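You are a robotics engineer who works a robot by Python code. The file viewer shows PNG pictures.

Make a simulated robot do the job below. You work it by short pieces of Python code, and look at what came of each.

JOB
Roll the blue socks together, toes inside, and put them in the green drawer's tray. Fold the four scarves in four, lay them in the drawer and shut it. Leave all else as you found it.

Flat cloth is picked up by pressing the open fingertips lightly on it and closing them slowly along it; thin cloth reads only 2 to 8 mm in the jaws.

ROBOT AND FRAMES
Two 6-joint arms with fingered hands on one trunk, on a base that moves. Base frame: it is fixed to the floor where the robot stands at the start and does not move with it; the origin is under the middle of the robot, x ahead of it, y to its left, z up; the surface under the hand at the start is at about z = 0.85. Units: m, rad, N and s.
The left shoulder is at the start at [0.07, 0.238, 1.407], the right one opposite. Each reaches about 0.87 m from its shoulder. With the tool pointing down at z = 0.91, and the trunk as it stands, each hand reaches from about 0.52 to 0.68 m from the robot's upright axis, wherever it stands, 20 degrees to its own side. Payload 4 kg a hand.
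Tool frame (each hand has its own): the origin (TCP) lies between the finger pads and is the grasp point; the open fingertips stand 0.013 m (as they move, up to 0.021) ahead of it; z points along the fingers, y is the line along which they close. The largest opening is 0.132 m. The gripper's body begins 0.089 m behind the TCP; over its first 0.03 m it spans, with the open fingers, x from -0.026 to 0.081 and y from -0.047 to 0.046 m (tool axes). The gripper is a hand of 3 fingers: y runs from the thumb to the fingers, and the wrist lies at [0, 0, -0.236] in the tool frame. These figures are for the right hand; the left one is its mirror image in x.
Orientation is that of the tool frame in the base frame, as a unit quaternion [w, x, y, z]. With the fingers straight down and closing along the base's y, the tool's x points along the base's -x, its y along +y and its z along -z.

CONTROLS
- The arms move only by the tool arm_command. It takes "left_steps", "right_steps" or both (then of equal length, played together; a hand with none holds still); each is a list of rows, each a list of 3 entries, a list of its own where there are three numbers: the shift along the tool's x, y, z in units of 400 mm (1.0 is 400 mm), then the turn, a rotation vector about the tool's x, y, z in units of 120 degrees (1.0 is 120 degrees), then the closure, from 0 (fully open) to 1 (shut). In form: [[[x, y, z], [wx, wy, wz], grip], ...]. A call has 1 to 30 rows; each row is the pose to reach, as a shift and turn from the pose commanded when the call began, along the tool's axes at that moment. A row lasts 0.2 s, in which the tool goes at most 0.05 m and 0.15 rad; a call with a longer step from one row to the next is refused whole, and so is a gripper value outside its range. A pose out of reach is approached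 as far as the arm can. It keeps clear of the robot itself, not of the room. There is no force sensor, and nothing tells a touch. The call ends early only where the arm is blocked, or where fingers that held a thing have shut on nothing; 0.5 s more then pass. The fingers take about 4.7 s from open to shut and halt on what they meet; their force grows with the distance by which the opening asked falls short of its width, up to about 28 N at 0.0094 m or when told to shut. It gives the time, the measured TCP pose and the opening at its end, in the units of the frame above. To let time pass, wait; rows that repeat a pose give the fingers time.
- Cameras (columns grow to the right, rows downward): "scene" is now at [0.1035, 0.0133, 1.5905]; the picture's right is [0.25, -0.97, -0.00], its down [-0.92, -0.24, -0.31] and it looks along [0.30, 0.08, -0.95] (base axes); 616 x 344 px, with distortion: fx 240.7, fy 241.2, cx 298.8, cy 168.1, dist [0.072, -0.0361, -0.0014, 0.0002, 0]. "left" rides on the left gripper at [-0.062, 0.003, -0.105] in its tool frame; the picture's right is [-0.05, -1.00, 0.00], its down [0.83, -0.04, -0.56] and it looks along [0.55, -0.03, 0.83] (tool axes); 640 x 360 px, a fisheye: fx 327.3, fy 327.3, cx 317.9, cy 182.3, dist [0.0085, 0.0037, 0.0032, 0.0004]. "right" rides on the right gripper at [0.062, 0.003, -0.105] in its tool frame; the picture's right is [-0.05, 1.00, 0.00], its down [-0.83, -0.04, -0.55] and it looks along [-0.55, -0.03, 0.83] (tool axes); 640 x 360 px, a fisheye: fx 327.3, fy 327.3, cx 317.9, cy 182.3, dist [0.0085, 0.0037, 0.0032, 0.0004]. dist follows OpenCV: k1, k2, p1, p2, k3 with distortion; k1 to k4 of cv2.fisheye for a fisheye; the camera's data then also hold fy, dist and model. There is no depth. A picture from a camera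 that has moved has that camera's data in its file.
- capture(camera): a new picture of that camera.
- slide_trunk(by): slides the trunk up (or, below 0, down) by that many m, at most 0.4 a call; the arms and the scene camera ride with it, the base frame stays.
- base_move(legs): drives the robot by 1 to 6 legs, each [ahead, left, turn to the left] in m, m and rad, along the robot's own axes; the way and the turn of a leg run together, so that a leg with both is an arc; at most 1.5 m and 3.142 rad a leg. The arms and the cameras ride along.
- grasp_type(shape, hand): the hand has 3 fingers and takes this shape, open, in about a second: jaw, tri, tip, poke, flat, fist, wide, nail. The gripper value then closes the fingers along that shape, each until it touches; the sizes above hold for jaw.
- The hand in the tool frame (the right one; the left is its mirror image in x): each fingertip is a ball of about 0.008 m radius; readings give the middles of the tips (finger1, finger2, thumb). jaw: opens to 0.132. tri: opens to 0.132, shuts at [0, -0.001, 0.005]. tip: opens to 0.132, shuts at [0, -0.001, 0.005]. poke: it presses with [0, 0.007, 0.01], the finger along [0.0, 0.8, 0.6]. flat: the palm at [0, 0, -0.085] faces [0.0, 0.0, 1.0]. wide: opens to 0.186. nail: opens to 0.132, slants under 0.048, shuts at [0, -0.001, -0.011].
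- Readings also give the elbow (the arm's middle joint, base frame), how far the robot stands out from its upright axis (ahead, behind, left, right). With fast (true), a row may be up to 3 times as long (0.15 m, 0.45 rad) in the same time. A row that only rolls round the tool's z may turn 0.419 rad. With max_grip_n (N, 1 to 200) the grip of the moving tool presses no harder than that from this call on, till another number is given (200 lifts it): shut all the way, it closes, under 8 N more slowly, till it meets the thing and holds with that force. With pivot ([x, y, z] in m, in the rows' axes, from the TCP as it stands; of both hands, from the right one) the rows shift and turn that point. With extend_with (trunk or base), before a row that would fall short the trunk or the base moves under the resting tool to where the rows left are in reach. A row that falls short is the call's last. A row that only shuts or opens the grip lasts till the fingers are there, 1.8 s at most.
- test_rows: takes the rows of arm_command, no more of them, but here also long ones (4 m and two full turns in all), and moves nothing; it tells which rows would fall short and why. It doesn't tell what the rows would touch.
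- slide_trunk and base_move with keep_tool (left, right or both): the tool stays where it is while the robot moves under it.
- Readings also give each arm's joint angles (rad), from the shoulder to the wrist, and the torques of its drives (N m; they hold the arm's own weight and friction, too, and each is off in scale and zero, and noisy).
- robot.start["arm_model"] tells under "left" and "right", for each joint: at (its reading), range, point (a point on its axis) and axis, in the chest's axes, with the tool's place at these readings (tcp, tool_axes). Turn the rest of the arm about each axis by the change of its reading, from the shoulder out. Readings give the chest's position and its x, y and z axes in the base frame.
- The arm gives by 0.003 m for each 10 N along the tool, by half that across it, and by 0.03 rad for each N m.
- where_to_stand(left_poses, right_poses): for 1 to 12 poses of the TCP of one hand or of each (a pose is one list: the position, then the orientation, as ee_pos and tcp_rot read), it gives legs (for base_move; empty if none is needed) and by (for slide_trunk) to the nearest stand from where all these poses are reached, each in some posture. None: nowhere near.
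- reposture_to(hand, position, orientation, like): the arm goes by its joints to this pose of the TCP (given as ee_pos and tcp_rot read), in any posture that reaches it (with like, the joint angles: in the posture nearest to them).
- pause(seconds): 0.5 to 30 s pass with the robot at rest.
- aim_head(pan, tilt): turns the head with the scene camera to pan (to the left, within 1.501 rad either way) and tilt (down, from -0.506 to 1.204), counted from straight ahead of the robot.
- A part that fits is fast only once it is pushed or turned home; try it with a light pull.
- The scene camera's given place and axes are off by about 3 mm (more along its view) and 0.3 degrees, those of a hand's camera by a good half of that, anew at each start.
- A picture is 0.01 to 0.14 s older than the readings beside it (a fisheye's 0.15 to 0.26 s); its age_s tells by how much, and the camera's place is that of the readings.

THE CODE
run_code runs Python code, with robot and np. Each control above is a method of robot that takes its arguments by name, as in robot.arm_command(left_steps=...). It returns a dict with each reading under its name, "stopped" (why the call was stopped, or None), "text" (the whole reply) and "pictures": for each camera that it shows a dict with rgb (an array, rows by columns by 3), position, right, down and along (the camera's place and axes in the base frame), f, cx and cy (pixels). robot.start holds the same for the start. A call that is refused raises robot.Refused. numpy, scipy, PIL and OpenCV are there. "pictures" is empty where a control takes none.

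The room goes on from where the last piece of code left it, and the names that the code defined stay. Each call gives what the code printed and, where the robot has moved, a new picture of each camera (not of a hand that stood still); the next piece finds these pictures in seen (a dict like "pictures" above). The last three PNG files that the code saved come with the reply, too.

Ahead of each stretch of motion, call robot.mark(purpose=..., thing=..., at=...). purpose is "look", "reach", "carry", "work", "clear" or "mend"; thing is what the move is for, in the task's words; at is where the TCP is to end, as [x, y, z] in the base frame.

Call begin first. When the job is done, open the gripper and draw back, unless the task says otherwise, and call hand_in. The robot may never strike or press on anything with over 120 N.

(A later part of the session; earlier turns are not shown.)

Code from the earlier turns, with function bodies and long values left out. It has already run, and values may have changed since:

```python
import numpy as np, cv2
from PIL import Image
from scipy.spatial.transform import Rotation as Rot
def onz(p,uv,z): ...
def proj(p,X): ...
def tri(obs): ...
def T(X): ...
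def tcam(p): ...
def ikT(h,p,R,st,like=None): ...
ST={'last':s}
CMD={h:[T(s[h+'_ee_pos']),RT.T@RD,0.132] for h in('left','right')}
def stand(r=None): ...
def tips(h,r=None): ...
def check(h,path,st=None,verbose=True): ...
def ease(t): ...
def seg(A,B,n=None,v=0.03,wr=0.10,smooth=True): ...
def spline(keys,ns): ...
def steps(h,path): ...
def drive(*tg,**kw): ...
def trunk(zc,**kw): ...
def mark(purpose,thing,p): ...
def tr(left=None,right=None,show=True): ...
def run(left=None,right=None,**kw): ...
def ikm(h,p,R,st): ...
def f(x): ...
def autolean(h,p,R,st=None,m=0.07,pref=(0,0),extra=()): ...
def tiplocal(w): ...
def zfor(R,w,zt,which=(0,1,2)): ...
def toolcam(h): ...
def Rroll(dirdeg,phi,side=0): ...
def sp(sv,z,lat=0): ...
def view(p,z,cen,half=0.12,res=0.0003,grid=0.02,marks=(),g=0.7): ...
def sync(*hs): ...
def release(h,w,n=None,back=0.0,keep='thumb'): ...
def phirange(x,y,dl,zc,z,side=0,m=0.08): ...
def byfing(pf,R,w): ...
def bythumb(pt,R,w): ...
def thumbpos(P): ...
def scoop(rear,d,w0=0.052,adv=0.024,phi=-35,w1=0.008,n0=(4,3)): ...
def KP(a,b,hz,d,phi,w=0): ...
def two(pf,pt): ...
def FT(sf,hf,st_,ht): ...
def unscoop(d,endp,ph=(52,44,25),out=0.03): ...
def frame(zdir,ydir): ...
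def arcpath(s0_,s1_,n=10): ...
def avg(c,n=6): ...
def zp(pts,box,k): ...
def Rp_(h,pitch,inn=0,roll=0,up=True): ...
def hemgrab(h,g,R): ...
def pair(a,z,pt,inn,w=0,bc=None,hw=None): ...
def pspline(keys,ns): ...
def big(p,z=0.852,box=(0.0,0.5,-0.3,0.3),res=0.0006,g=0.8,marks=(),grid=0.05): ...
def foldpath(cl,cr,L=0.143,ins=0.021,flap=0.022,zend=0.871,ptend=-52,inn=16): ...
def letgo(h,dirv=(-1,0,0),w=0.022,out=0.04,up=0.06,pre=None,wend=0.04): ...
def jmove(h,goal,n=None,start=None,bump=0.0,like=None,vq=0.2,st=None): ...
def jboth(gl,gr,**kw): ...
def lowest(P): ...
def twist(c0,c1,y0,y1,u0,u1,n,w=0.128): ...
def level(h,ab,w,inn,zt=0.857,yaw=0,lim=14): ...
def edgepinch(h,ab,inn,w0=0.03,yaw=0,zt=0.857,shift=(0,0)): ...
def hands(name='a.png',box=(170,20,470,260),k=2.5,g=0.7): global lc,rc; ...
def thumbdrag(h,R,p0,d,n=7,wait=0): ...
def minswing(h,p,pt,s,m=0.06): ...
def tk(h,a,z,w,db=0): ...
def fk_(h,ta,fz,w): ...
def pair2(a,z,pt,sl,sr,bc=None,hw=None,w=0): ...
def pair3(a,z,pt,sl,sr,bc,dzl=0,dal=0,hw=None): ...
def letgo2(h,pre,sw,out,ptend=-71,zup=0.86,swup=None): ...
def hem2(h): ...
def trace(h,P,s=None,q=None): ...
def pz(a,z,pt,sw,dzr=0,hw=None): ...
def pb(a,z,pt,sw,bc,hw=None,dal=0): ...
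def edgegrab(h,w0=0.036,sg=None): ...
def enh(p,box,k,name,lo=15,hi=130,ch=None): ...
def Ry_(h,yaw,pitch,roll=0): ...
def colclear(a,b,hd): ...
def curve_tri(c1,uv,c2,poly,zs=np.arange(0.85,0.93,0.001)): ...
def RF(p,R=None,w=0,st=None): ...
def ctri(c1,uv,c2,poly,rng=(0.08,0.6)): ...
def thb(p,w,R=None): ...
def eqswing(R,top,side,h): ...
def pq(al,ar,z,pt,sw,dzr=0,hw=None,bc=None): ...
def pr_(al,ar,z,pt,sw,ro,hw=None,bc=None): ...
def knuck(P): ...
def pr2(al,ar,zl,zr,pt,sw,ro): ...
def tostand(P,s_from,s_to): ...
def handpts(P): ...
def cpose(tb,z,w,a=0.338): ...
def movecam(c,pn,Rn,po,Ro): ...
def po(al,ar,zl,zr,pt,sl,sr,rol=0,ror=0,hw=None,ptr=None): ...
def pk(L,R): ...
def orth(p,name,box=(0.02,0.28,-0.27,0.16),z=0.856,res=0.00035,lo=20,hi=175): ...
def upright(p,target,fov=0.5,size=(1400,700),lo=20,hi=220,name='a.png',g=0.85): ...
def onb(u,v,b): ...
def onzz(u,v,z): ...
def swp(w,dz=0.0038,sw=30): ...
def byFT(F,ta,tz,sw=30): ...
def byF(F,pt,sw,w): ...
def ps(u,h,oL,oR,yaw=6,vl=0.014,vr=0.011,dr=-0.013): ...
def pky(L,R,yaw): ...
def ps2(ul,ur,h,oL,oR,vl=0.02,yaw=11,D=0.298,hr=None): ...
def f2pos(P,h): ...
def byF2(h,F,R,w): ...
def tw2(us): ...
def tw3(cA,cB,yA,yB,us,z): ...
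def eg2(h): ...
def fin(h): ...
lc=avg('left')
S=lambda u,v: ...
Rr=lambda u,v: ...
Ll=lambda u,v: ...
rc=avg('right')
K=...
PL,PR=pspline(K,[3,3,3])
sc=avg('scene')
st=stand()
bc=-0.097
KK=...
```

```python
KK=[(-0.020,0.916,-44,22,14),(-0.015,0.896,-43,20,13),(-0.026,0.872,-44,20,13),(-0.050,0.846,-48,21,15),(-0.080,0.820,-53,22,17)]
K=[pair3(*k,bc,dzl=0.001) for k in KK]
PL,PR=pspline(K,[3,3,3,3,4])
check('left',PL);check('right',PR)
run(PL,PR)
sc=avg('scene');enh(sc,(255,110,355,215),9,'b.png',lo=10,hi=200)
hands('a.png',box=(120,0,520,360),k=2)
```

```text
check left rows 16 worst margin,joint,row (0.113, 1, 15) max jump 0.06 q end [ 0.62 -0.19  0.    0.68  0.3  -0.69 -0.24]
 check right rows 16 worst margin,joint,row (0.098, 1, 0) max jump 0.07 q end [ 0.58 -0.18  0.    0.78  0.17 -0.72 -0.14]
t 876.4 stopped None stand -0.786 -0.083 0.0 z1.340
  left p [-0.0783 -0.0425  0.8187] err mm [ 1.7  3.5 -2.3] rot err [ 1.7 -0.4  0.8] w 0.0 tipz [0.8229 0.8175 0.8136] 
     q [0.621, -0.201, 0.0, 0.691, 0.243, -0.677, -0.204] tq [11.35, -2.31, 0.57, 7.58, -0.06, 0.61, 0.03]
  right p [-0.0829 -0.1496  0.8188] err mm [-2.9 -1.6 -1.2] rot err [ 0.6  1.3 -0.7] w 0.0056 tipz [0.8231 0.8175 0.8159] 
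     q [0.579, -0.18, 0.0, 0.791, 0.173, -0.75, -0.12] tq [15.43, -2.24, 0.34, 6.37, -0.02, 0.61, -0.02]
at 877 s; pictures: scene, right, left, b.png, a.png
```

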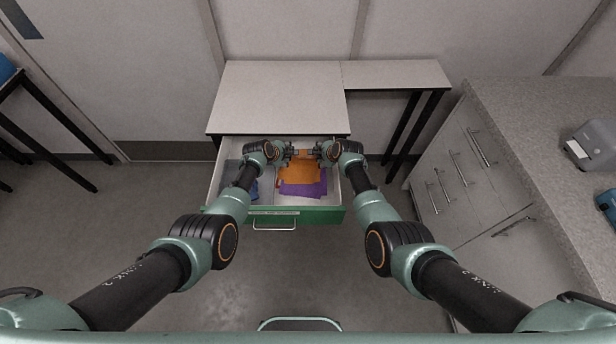

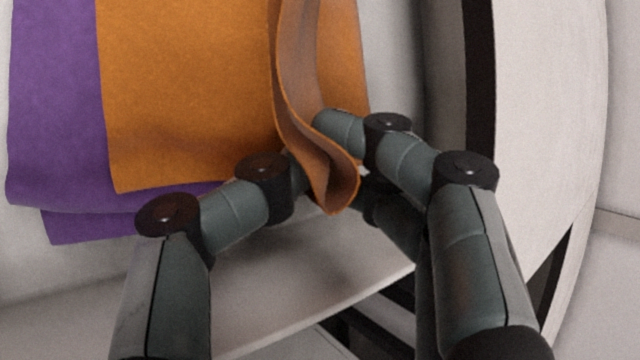

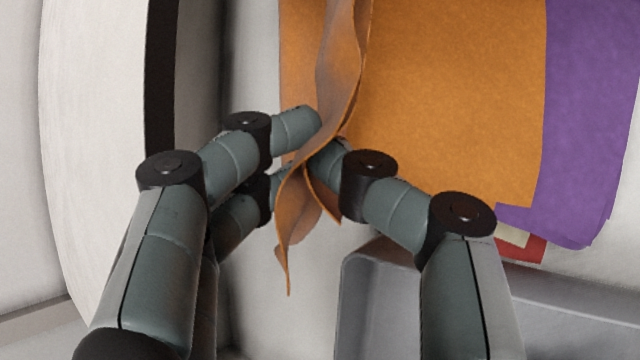

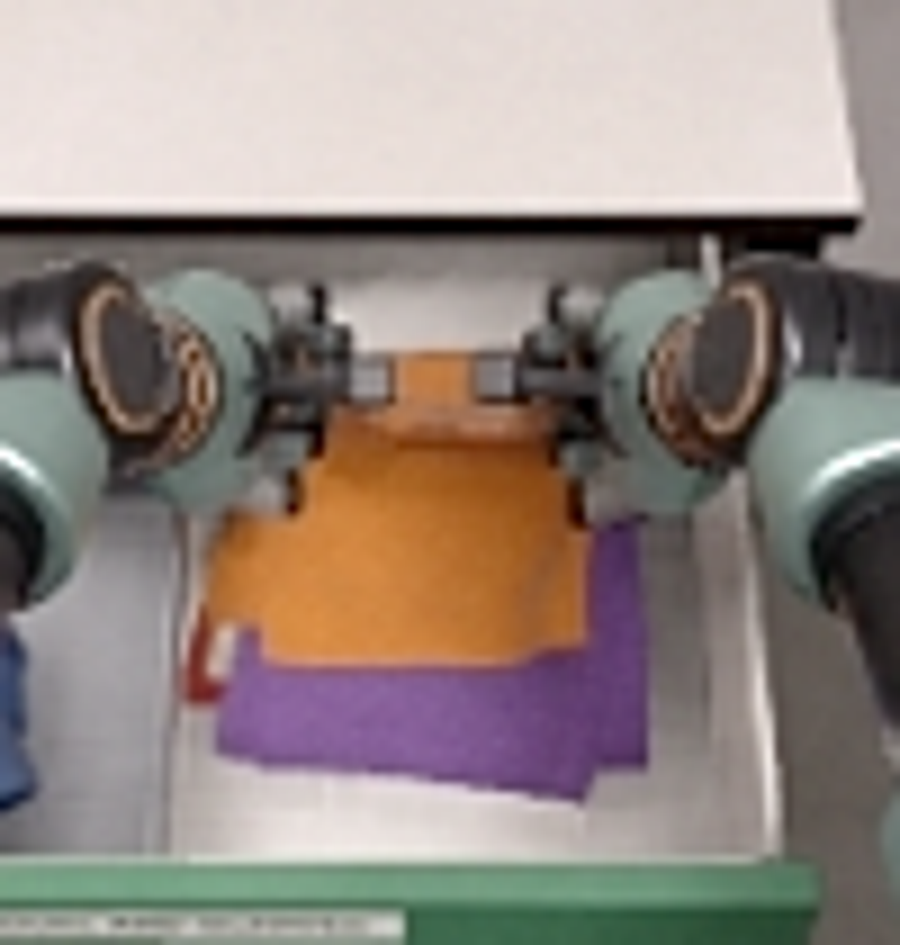

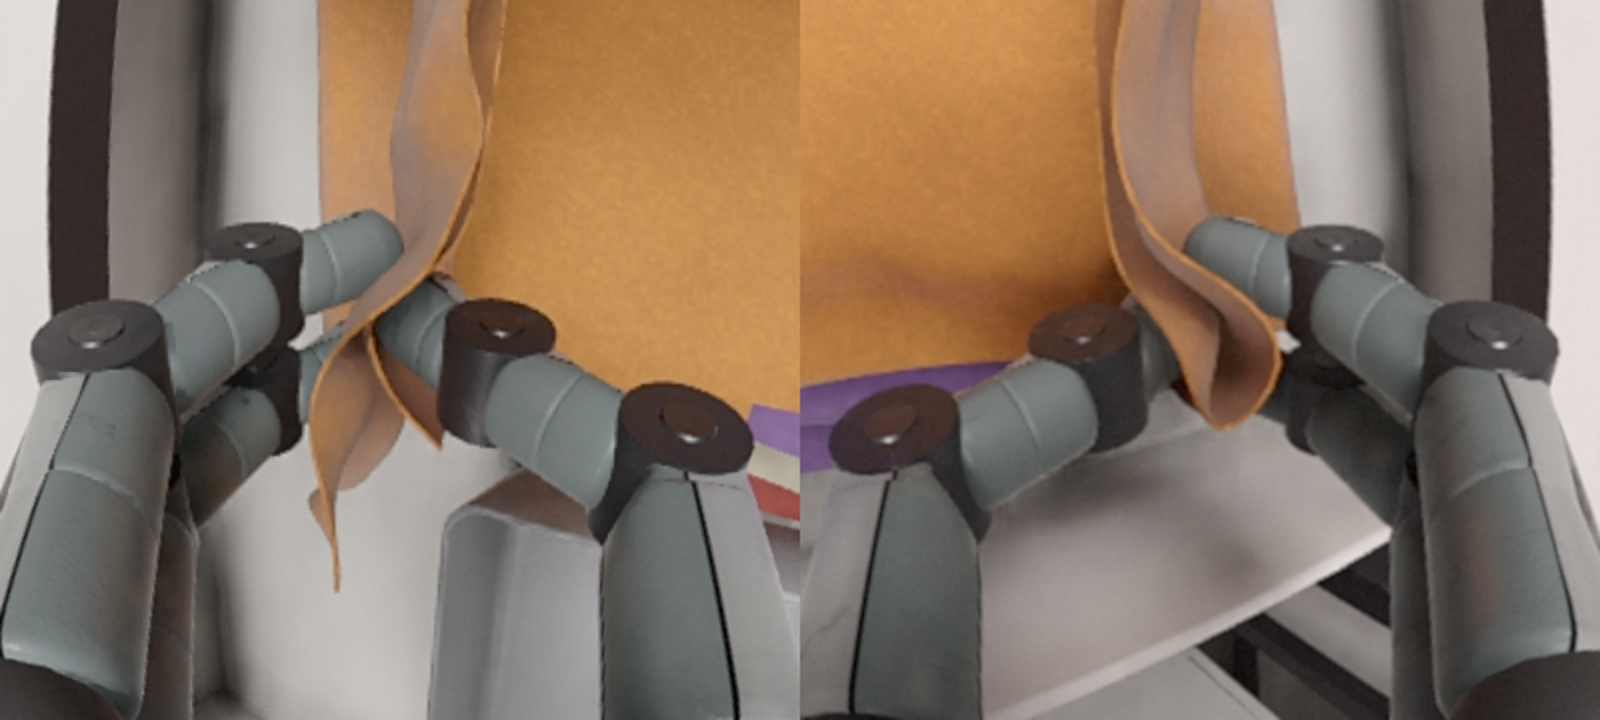

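```python
for z in(0.755,0.765,0.775):
    print(z,onz(sc,np.array([[255+430/9-.5,110+349/9-.5]]),z),onz(lc,np.array([[120+320/2,50]]),z),onz(rc,np.array([[120+(1288-800)/2,60]]),z))
print(tri([(lc,(120+337/2,591/2)),(lc,(120+337/2,591/2))]) if 0 else '')
```

```text
0.755 [[ 0.0038 -0.0967  0.755 ]] [[ 0.0029 -0.1004  0.755 ]] [[ 0.0026 -0.105   0.755 ]]
0.765 [[-0.0046 -0.0965  0.765 ]] [[-0.0065 -0.0981  0.765 ]] [[-0.0067 -0.106   0.765 ]]
0.775 [[-0.013  -0.0964  0.775 ]] [[-0.0159 -0.0959  0.775 ]] [[-0.016  -0.1071  0.775 ]]
at 877 s; pictures: none, as the robot has not moved
```

```python
K=[pair3(-0.106,0.796,-56,23,18,bc,dzl=0.001)]
pre=pair3(-0.125,0.782,-60,24,19,bc,dzl=0.001)
AL,AR=pspline(K+[pre],[3,3])
def letgo3(h,pre,sw,out,ptend,sw2,sw3):
    t0_=thumbpos(pre);R=pre[1];d=np.array([-1.,0,0]);R2=Rp_(h,ptend,sw);R1=Rot.from_matrix([R,R2]).mean().as_matrix()
    A=bythumb(t0_+(out+0.004)*d+[0,0,0.04],Rp_(h,ptend+2,sw2),0.028)
    sg=1 if h=='left' else -1
    return spline([pre,bythumb(t0_,R,0.012),bythumb(t0_+0.008*d,R1,0.02),bythumb(t0_+out*d+[0,0,.003],R2,0.024),A,(A[0]+[0,sg*0.02,0.11],Rp_(h,-60,sw3),0.032)],[3,3,5,3,5])
BL=letgo3('left',pre[0],27,0.030,-68,32,32);BR=letgo3('right',pre[1],21,0.030,-67,27,30)
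check('left',AL+BL);check('right',AR+BR);print(tr(AL+BL,AR+BR))
for x in (AR+BR):
    pts=np.vstack([handpts(x),x[0]+tiplocal(x[2])@x[1].T]);low=pts[pts[:,2]<0.835]
    if len(low): print(np.round([low[:,1].min(),low[:,0].min(),pts[:,2].min()],3),end=' ')
print()
for x in (AL+BL):
    pts=np.vstack([handpts(x),x[0]+tiplocal(x[2])@x[1].T]);low=pts[pts[:,2]<0.79]
    if len(low): print(np.round([low[:,1].max(),pts[:,2].min()],3),end=' ')
```

```text
check left rows 25 worst margin,joint,row (0.098, 1, 22) max jump 0.09 q end [ 0.42 -0.14  0.    1.4   0.44 -1.33 -0.13]
 check right rows 25 worst margin,joint,row (0.1, 1, 3) max jump 0.08 q end [ 0.41 -0.09  0.    1.43  0.45 -1.34 -0.12]
True
[-0.174 -0.158  0.803] [-0.175 -0.166  0.795] [-0.202 -0.187  0.788] [-0.203 -0.193  0.783] [-0.203 -0.199  0.778] [-0.203 -0.203  0.775] [-0.203 -0.201  0.774] [-0.203 -0.2    0.774] [-0.203 -0.2    0.774] [-0.204 -0.199  0.774] [-0.204 -0.2    0.774] [-0.205 -0.2    0.774] [-0.205 -0.203  0.774] [-0.205 -0.207  0.775] [-0.206 -0.211  0.775] [-0.177 -0.212  0.776] [-0.177 -0.215  0.777] [-0.179 -0.216  0.783] [-0.18  -0.218  0.797] [-0.167 -0.195  0.814] [-0.169 -0.19   0.83 ] 
[-0.048  0.789] [-0.028  0.784] [-0.028  0.779] [-0.028  0.776] [-0.028  0.776] [-0.028  0.775] [-0.028  0.775] [-0.028  0.775] [-0.027  0.775] [-0.027  0.775] [-0.027  0.775] [-0.027  0.776] [-0.027  0.776] [-0.027  0.777] [-0.027  0.778] [-0.027  0.784]
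at 877 s; pictures: scene
```

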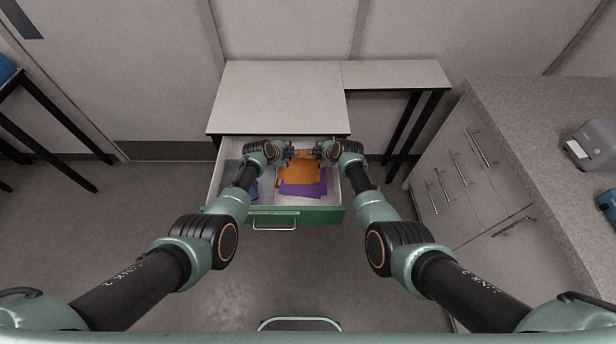

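```python
run(AL,AR)
print(tips('left'),tips('right'))
hands('a.png',box=(120,0,520,360),k=2)
```

```text
t 878.5 stopped None stand -0.786 -0.083 0.0 z1.340
  left p [-0.1229 -0.0421  0.7804] err mm [ 2.1  3.9 -2.6] rot err [ 1.8 -0.5  0.4] w 0.0 tipz [0.7842 0.7777 0.7766] 
     q [0.552, -0.188, 0.0, 0.724, 0.291, -0.766, -0.222] tq [11.01, -1.88, 0.45, 7.45, 0.03, 0.53, 0.01]
  right p [-0.1287 -0.149   0.7817] err mm [-3.7 -1.  -0.3] rot err [ 0.5  1.  -1. ] w 0.0056 tipz [0.7856 0.779  0.7793] 
     q [0.499, -0.171, 0.0, 0.84, 0.215, -0.834, -0.127] tq [14.36, -2.66, 0.1, 6.22, 0.04, 0.49, 0.0]
[[-0.1167 -0.0546  0.7842]
 [-0.1124 -0.0328  0.7777]
 [-0.1262 -0.0424  0.7766]] [[-0.1219 -0.1365  0.7856]
 [-0.1196 -0.1596  0.779 ]
 [-0.1331 -0.1488  0.7793]]
at 879 s; pictures: scene, right, left, a.png
```

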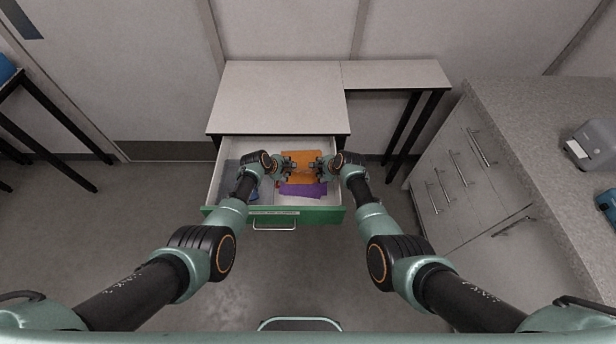

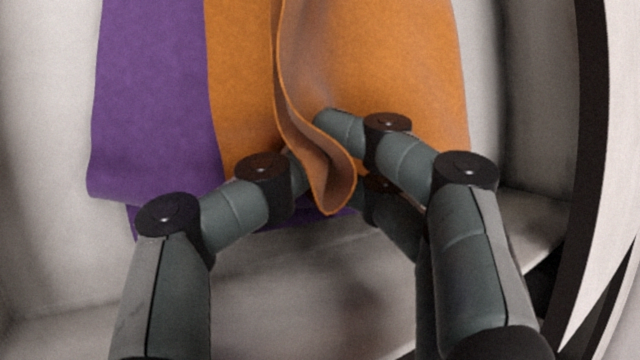

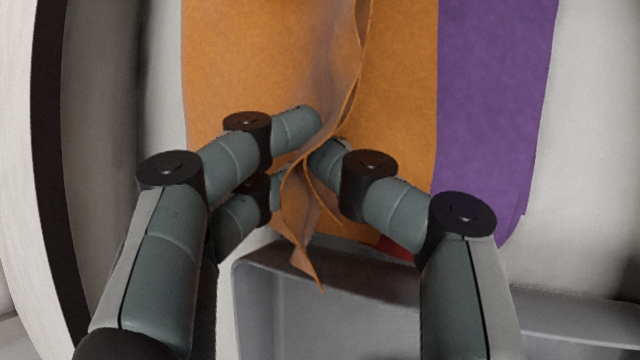

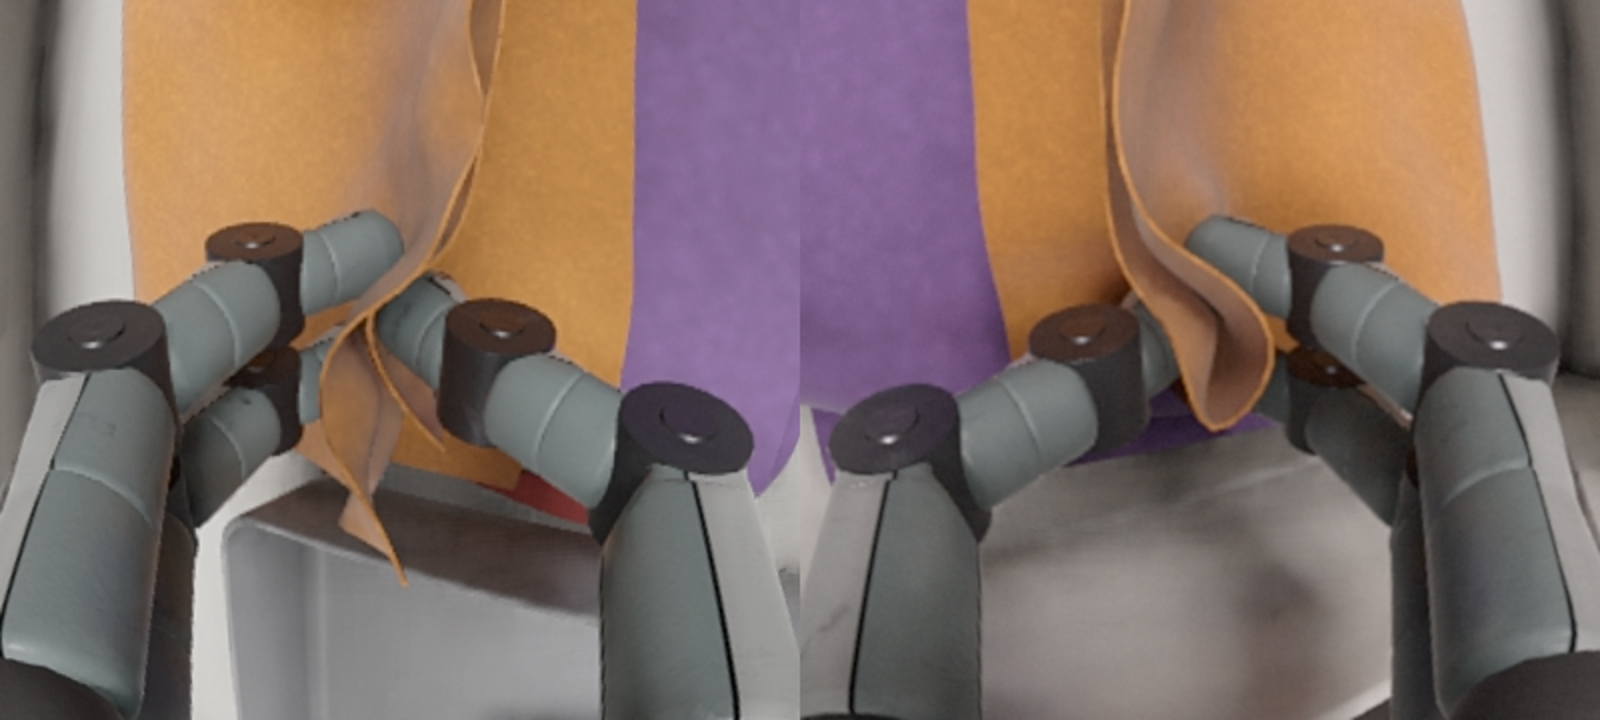

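```python
mark('clear','orange scarf',BL[-1][0])
run(BL,BR)
sc=avg('scene');orth(sc,'c.png',box=(-0.28,0.04,-0.24,0.06),res=0.0003,z=0.765,lo=10,hi=200)
hands('a.png',box=(100,0,540,360),k=1.8)
```

```text
t 883.7 stopped None stand -0.786 -0.083 0.0 z1.340
  left p [-0.1469 -0.0258  0.9349] err mm [ 0.2 -0.3 -2. ] rot err [ 1.6 -0.4  0.8] w 0.0295 tipz [0.948  0.9375 0.9188] 
     q [0.403, -0.157, 0.0, 1.424, 0.384, -1.323, -0.124] tq [9.56, -2.27, 0.45, 7.44, 0.55, 0.53, -0.01]
  right p [-0.1474 -0.1708  0.9367] err mm [-0.1 -2.3  0.4] rot err [ 0.8  1.5 -1. ] w 0.0298 tipz [0.9492 0.9384 0.9205] 
     q [0.41, -0.079, 0.0, 1.436, 0.459, -1.36, -0.087] tq [13.41, -1.34, 0.22, 6.53, 0.53, 0.44, -0.03]
at 884 s; pictures: scene, right, left, c.png, a.png
```

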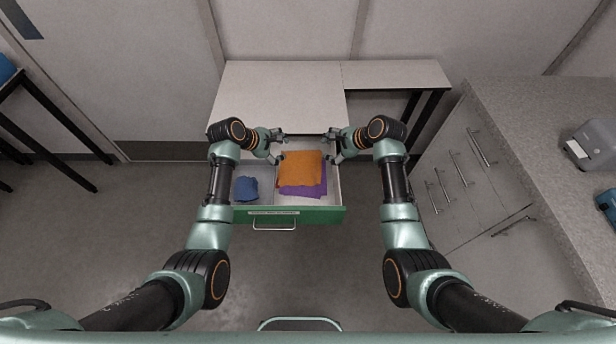

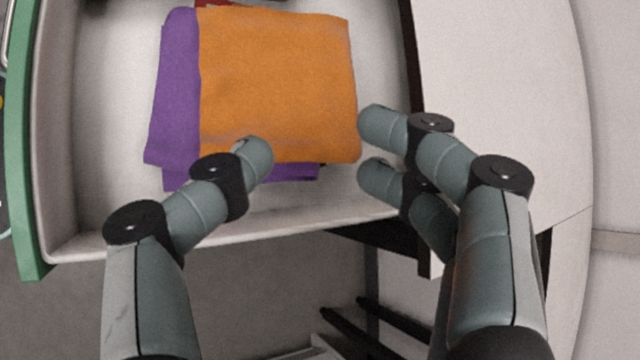

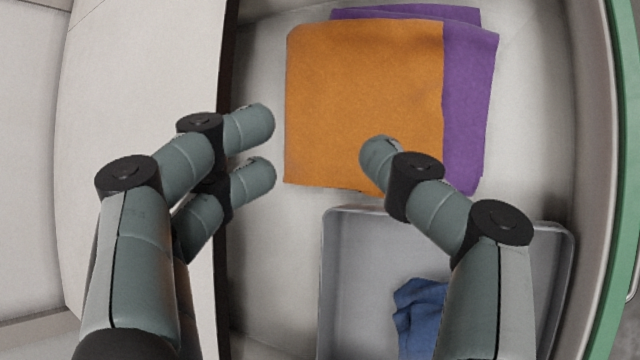

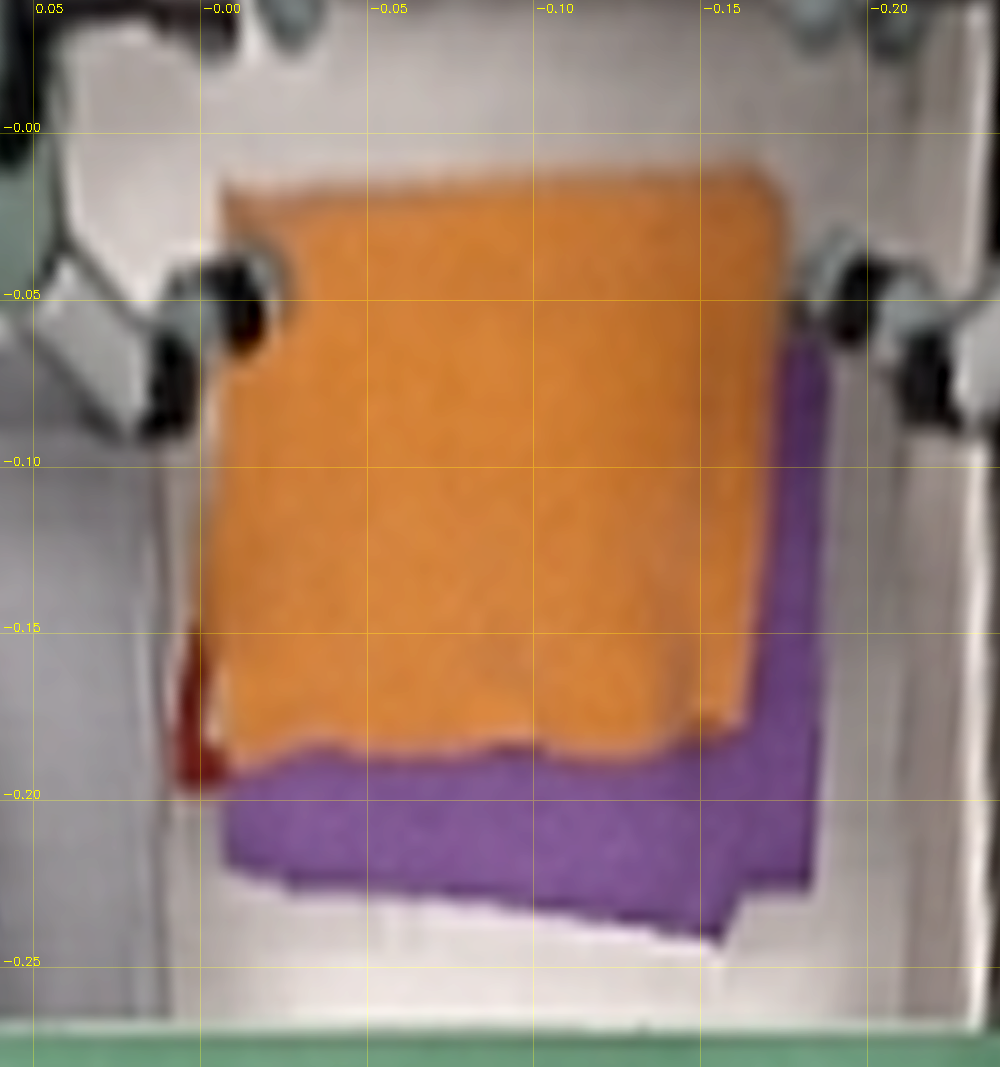

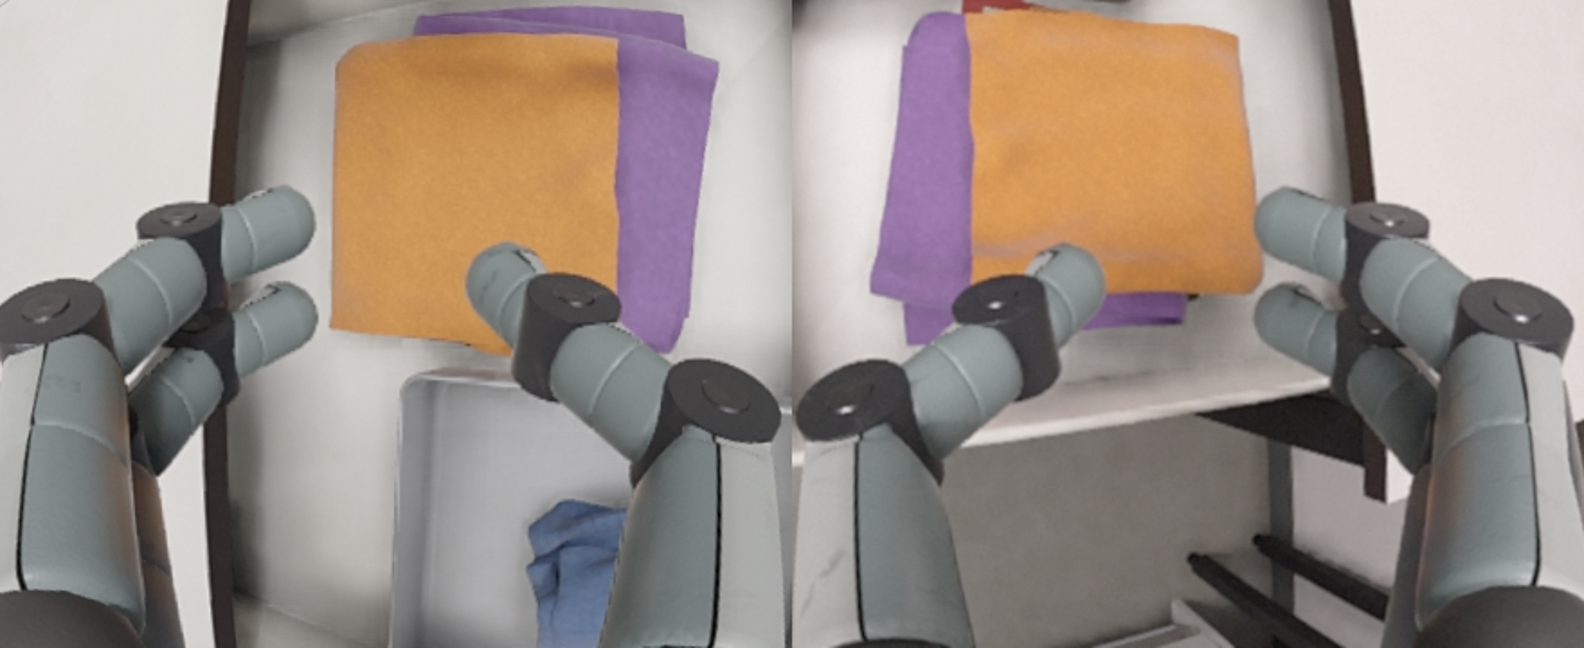

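```python
orth(sc,'a.png',box=(-0.42,-0.24,-0.12,0.12),res=0.00025,z=0.761,lo=10,hi=200)
enh(sc,(215,160,290,215),12,'b.png',lo=5,hi=170)
ql=np.array(ST['last']['left_joint angles'])
def HP(a,w,pt=-52,sw=25,b=0.033):
    R=Rp_('left',pt,sw);return (np.array([a,b,0.761])+0.008*R[:,2]-0.004*R[:,1],R,w)
for zc in(1.34,1.28,1.24,1.20):
    s=(-0.786,-0.083,0,zc);out=[]
    for a in(-0.356,-0.25,-0.15,-0.037):
        G=HP(a,0);q,m,j=ikT('left',G[0],G[1],s,like=ql);out.append((round(float(m),2),j,None if q is None else round(q[3],2)))
    print(zc,out)
```

```text
1.34 [(0.18, 1, np.float64(1.64)), (0.22, 1, np.float64(1.33)), (0.28, 1, np.float64(0.85)), (-9.0, -1, None)]
1.28 [(0.14, 1, np.float64(1.87)), (0.19, 1, np.float64(1.57)), (0.23, 1, np.float64(1.16)), (-9.0, -1, None)]
1.24 [(0.1, 1, np.float64(2.0)), (0.17, 1, np.float64(1.71)), (0.22, 1, np.float64(1.31)), (0.11, 3, np.float64(0.41))]
1.2 [(0.05, 1, np.float64(2.13)), (0.15, 1, np.float64(1.82)), (0.21, 1, np.float64(1.44)), (0.43, 3, np.float64(0.73))]
at 884 s; pictures: a.png, b.png
```

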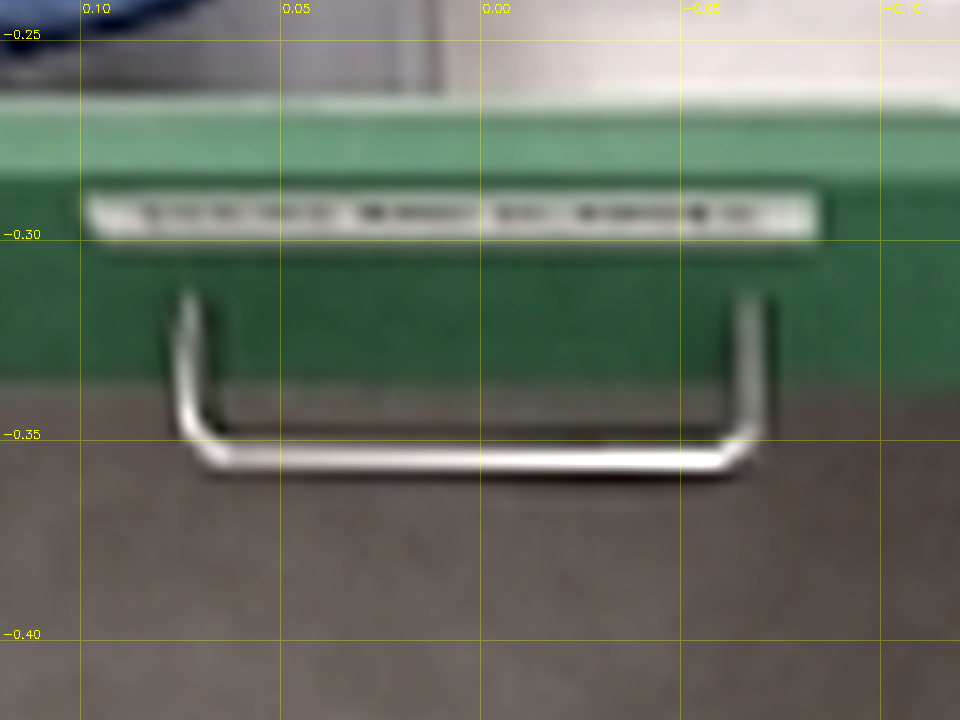

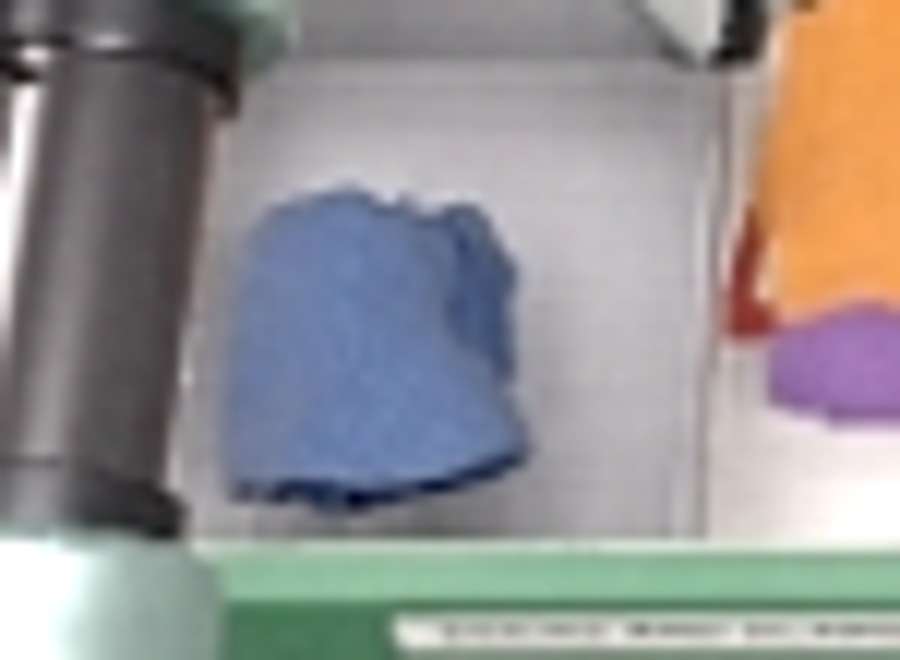

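```python
G=HP(-0.355,0.032,b=0.035);pre=(G[0]-0.05*G[1][:,2]+[0,0,0.12],G[1],0.032)
rest=(np.array([-0.38,-0.34,0.99]),Rp_('right',-55,12),0.04)
PL,PR=jboth(pre,rest)
check('left',PL);check('right',PR);print(lowest(PL),lowest(PR),len(PL))
mark('reach','green drawer handle',G[0])
run(PL,PR)
trunk(1.22)
lc=avg('left');enh(lc,(0,0,640,360),2,'a.png',lo=5,hi=200)
bar=np.array([[-0.355,b,0.761] for b in(-0.03,0,0.035,0.06)]);print(proj(lc,bar))
```

```text
check left rows 13 worst margin,joint,row (0.087, 1, 1) max jump 0.08 q end [-0.45 -0.02  0.    2.24  0.47 -1.18 -0.21]
 check right rows 13 worst margin,joint,row (0.051, 3, 12) max jump 0.10 q end [-0.42  0.82  0.    2.46  0.58 -1.18  0.57]
0.866 0.896 13
t 887.3 stopped None stand -0.789 -0.084 0.0 z1.340
  left p [-0.3824  0.0508  0.9063] err mm [-0.8 -1.9 -2.2] rot err [ 1.4 -0.4  0.6] w 0.0295 tipz [0.9208 0.9132 0.8874] 
     q [-0.457, -0.063, 0.0, 2.241, 0.417, -1.171, -0.239] tq [-0.08, -0.11, 0.62, 7.8, 0.6, 0.65, -0.01]
  right p [-0.3818 -0.3402  0.9928] err mm [-1.8 -0.2  2.8] rot err [ 0.6  1.2 -0.8] w 0.0372 tipz [1.0054 1.0012 0.9722] 
     q [-0.403, 0.833, 0.0, 2.47, 0.604, -1.211, 0.604] tq [3.26, 6.57, 0.14, 4.94, -0.07, 0.53, -0.04]
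t 889.3 stopped None stand -0.790 -0.083 0.0 z1.220
  left p [-0.3825  0.0514  0.7869] err mm [-0.8 -1.9 -2.2] rot err [ 1.4 -0.4  0.6] w 0.0295 tipz [0.8014 0.7938 0.768 ] 
     q [-0.457, -0.059, 0.0, 2.241, 0.419, -1.169, -0.237] tq [-0.06, -0.01, 0.51, 7.72, 0.6, 0.66, -0.04]
  right p [-0.3822 -0.3403  0.8735] err mm [-1.8 -0.2  2.8] rot err [ 0.6  1.2 -0.8] w 0.0372 tipz [0.8861 0.8818 0.8529] 
     q [-0.405, 0.843, 0.0, 2.47, 0.609, -1.204, 0.609] tq [2.55, 6.0, 0.19, 4.79, -0.14, 0.63, -0.03]
[[313.3941  -7.4839]
 [310.7014  48.7583]
 [307.6608 119.7994]
 [305.7107 171.0378]]
at 889 s; pictures: scene, right, left, a.png
```

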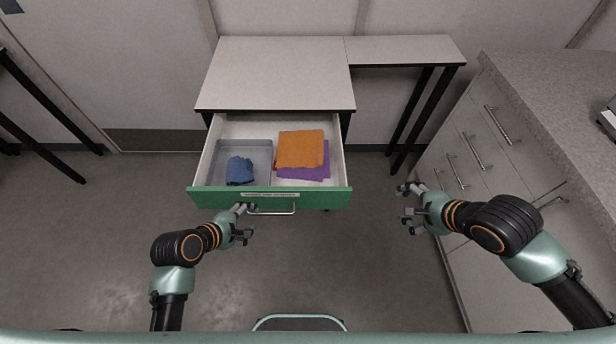

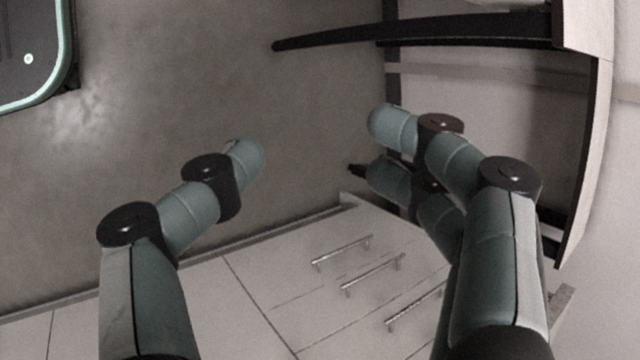

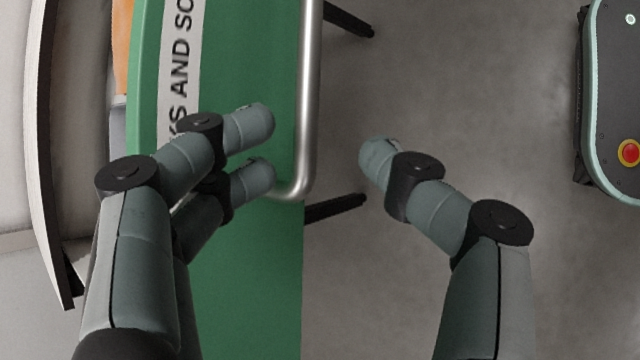

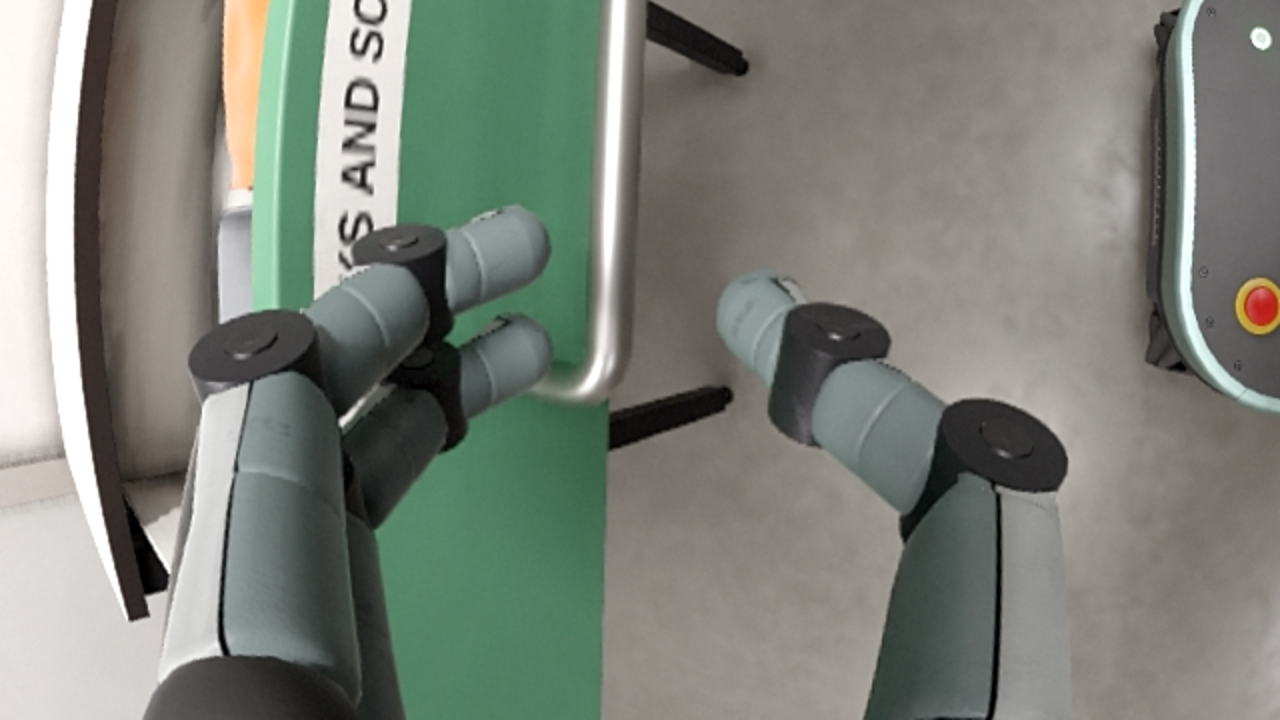

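```python
sc=avg('scene',10)
enh(sc,(185,100,365,220),7,'a.png',lo=5,hi=210)
```

```text
at 889 s; pictures: a.png
```

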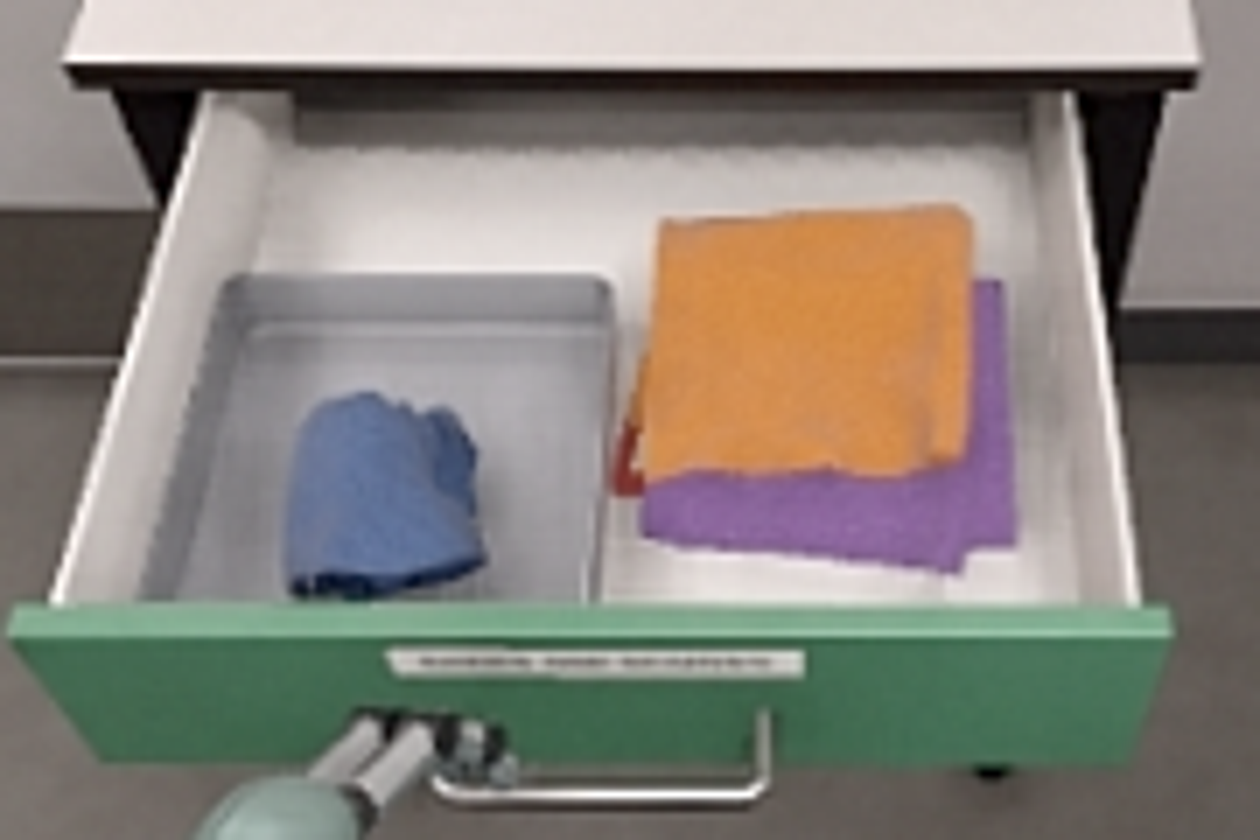

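```python
G=HP(-0.355,0.032,b=0.035);G=(G[0]+[0.0008,0.001,0.002],G[1],0.032)
P=seg(CMD['left'],G,n=4)+[(G[0],G[1],w) for w in np.linspace(0.032,0,7)[1:]]+[(G[0],G[1],0)]
run(left=P)
E=(G[0]+[0.295,0,0],G[1],0)
n=22;P=[(G[0]+(E[0]-G[0])*ease(i/n),G[1],0) for i in range(1,n+1)]
check('left',P);print(steps('left',P))
mark('work','green drawer: shut it',G[0]+[0.316,0,0])
run(left=P)
sc=avg('scene');enh(sc,(185,80,365,180),7,'a.png',lo=5,hi=210)
```

```text
t 893.0 stopped None stand -0.788 -0.083 0.0 z1.220
  left p [-0.3528  0.0314  0.7475] err mm [ 0.  -1.2 -7.3] rot err [ 1.4 -0.1  0.8] w 0.0048 tipz [0.7528 0.7441 0.7465] 
     q [-0.372, -0.148, 0.0, 2.056, 0.374, -1.098, -0.316] tq [2.21, -2.04, 0.41, 11.51, 1.7, 0.92, -0.07]
 check left rows 22 worst margin,joint,row (0.114, 1, 0) max jump 0.09 q end [ 0.65 -0.04  0.    0.83  0.52 -0.89 -0.35]
(np.float64(0.0201), np.float64(0.0))
t 897.9 stopped None stand -0.786 -0.084 0.0 z1.220
  left p [-0.0592  0.0322  0.7481] err mm [-1.4 -0.4 -6.7] rot err [ 1.3 -0.3  0.7] w 0.0004 tipz [0.7519 0.7431 0.7451] 
     q [0.616, -0.051, 0.0, 0.871, 0.476, -0.876, -0.326] tq [19.44, 1.35, 0.53, 15.08, 1.25, 2.78, -0.05]
at 898 s; pictures: scene, left, a.png
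```

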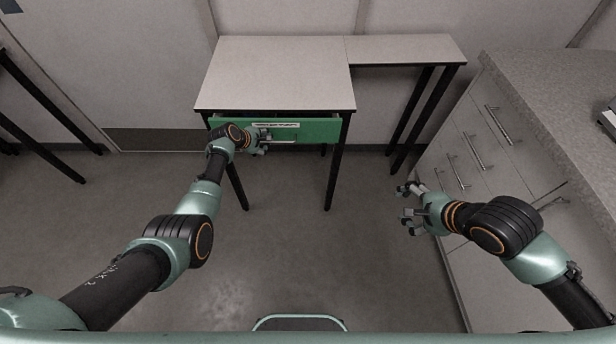

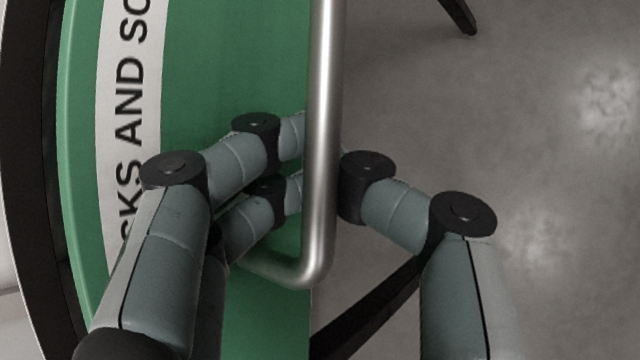

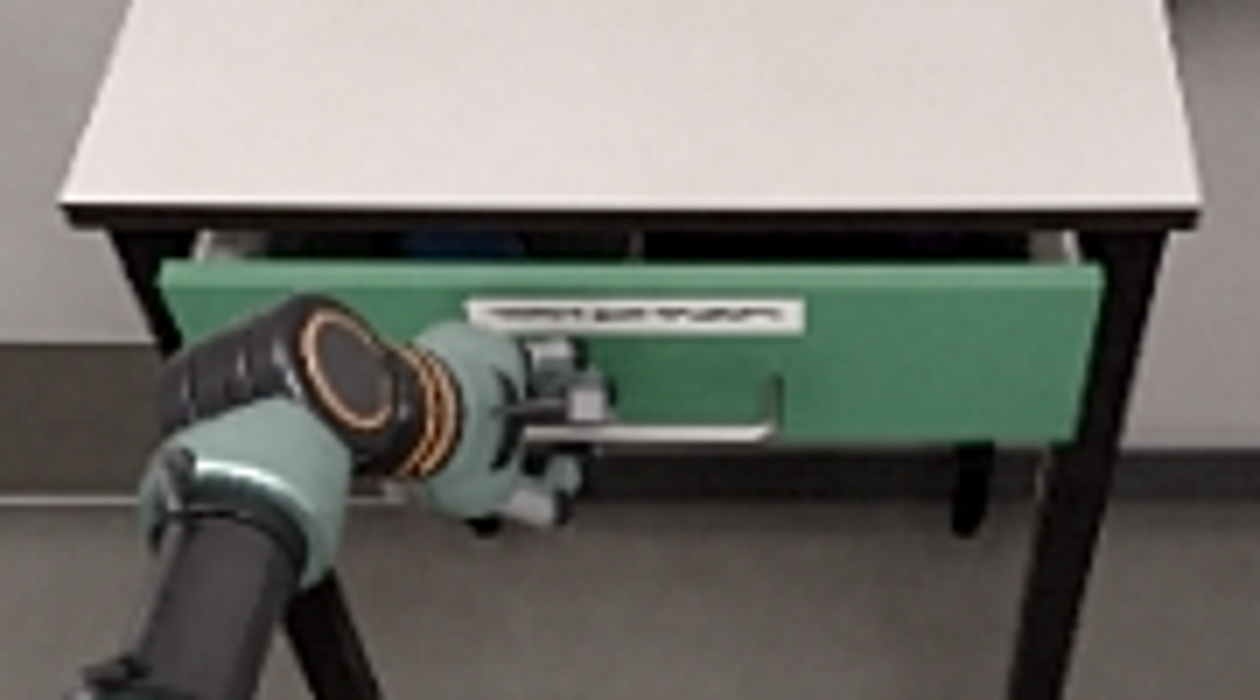

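```python
lc=avg('left')
print('bar (scene)',onz(sc,np.array([[185+700/7-.5,80+431/7-.5]]),0.761),'bar (left)',onz(lc,np.array([[324,60.]]),0.761))
print('front top edge',onz(sc,np.array([[185+900/7-.5,80+287/7-.5]]),0.83),onz(sc,np.array([[185+900/7-.5,80+287/7-.5]]),0.826),'table edge',onz(sc,np.array([[185+900/7-.5,80+206/7-.5]]),0.85))
p0=tcam(robot.start['pictures']['scene']);Image.fromarray(p0['rgb']).resize((1232,688)).save('a.png')
```

```text
bar (scene) [[-0.0683 -0.0304  0.761 ]] bar (left) [[-0.0689 -0.0033  0.761 ]]
front top edge [[-0.0345 -0.1326  0.83  ]] [[-0.0303 -0.133   0.826 ]] table edge [[ 0.0018 -0.1328  0.85  ]]
at 898 s; pictures: a.png
```

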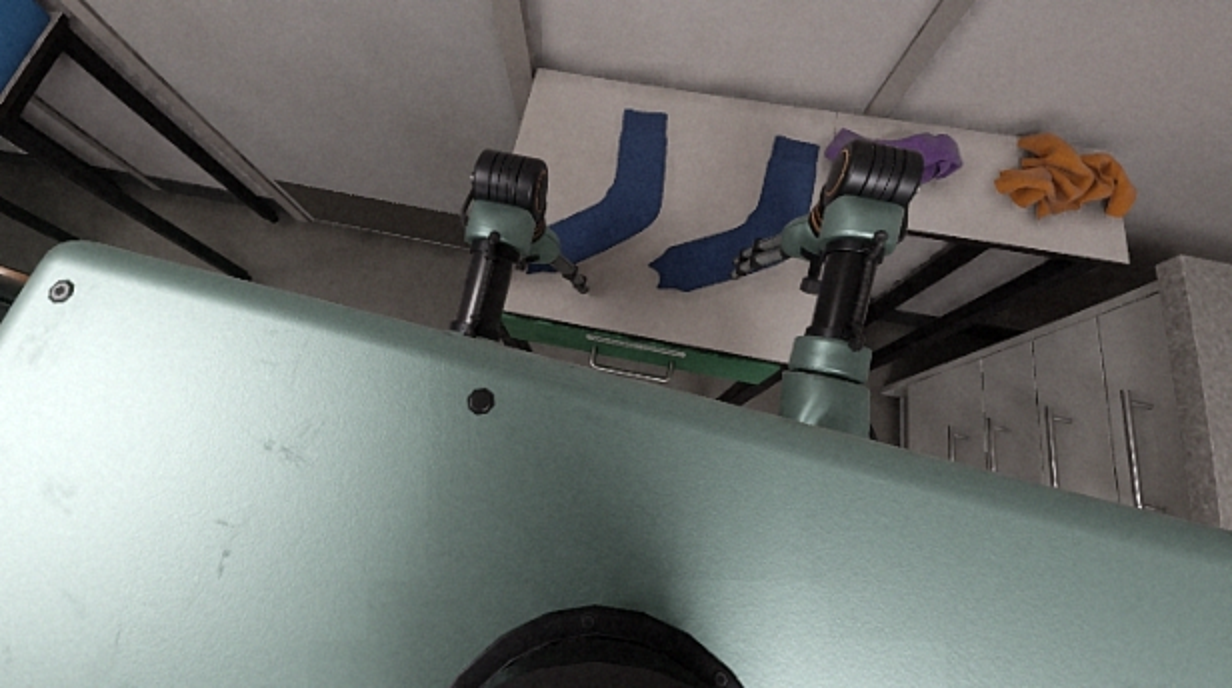

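```python
p,R,w=CMD['left']
P=[(p+[d,0,-0.003*min(1,d/0.01)],R,0) for d in(0.006,0.014,0.021,0.026,0.029,0.031)]
check('left',P)
run(left=P)
lc=avg('left');sc=avg('scene');enh(sc,(185,80,365,180),7,'a.png',lo=5,hi=210)
print(tips('left'))
```

```text
check left rows 6 worst margin,joint,row (0.152, 3, 5) max jump 0.09 q end [ 0.85 -0.04  0.    0.45  0.62 -0.74 -0.48]
t 899.4 stopped None stand -0.787 -0.084 0.0 z1.220
  left p [-0.0281  0.033   0.7472] err mm [-1.3  0.4 -4.6] rot err [ 1.3 -0.4  0.7] w 0.0 tipz [0.7509 0.7422 0.7442] 
     q [0.815, -0.044, 0.0, 0.517, 0.564, -0.74, -0.435] tq [19.99, 1.58, 0.35, 13.91, 1.33, 2.62, -0.02]
[[-0.0291  0.0208  0.7509]
 [-0.0241  0.0429  0.7422]
 [-0.03    0.0329  0.7442]]
at 899 s; pictures: scene, left, a.png
```

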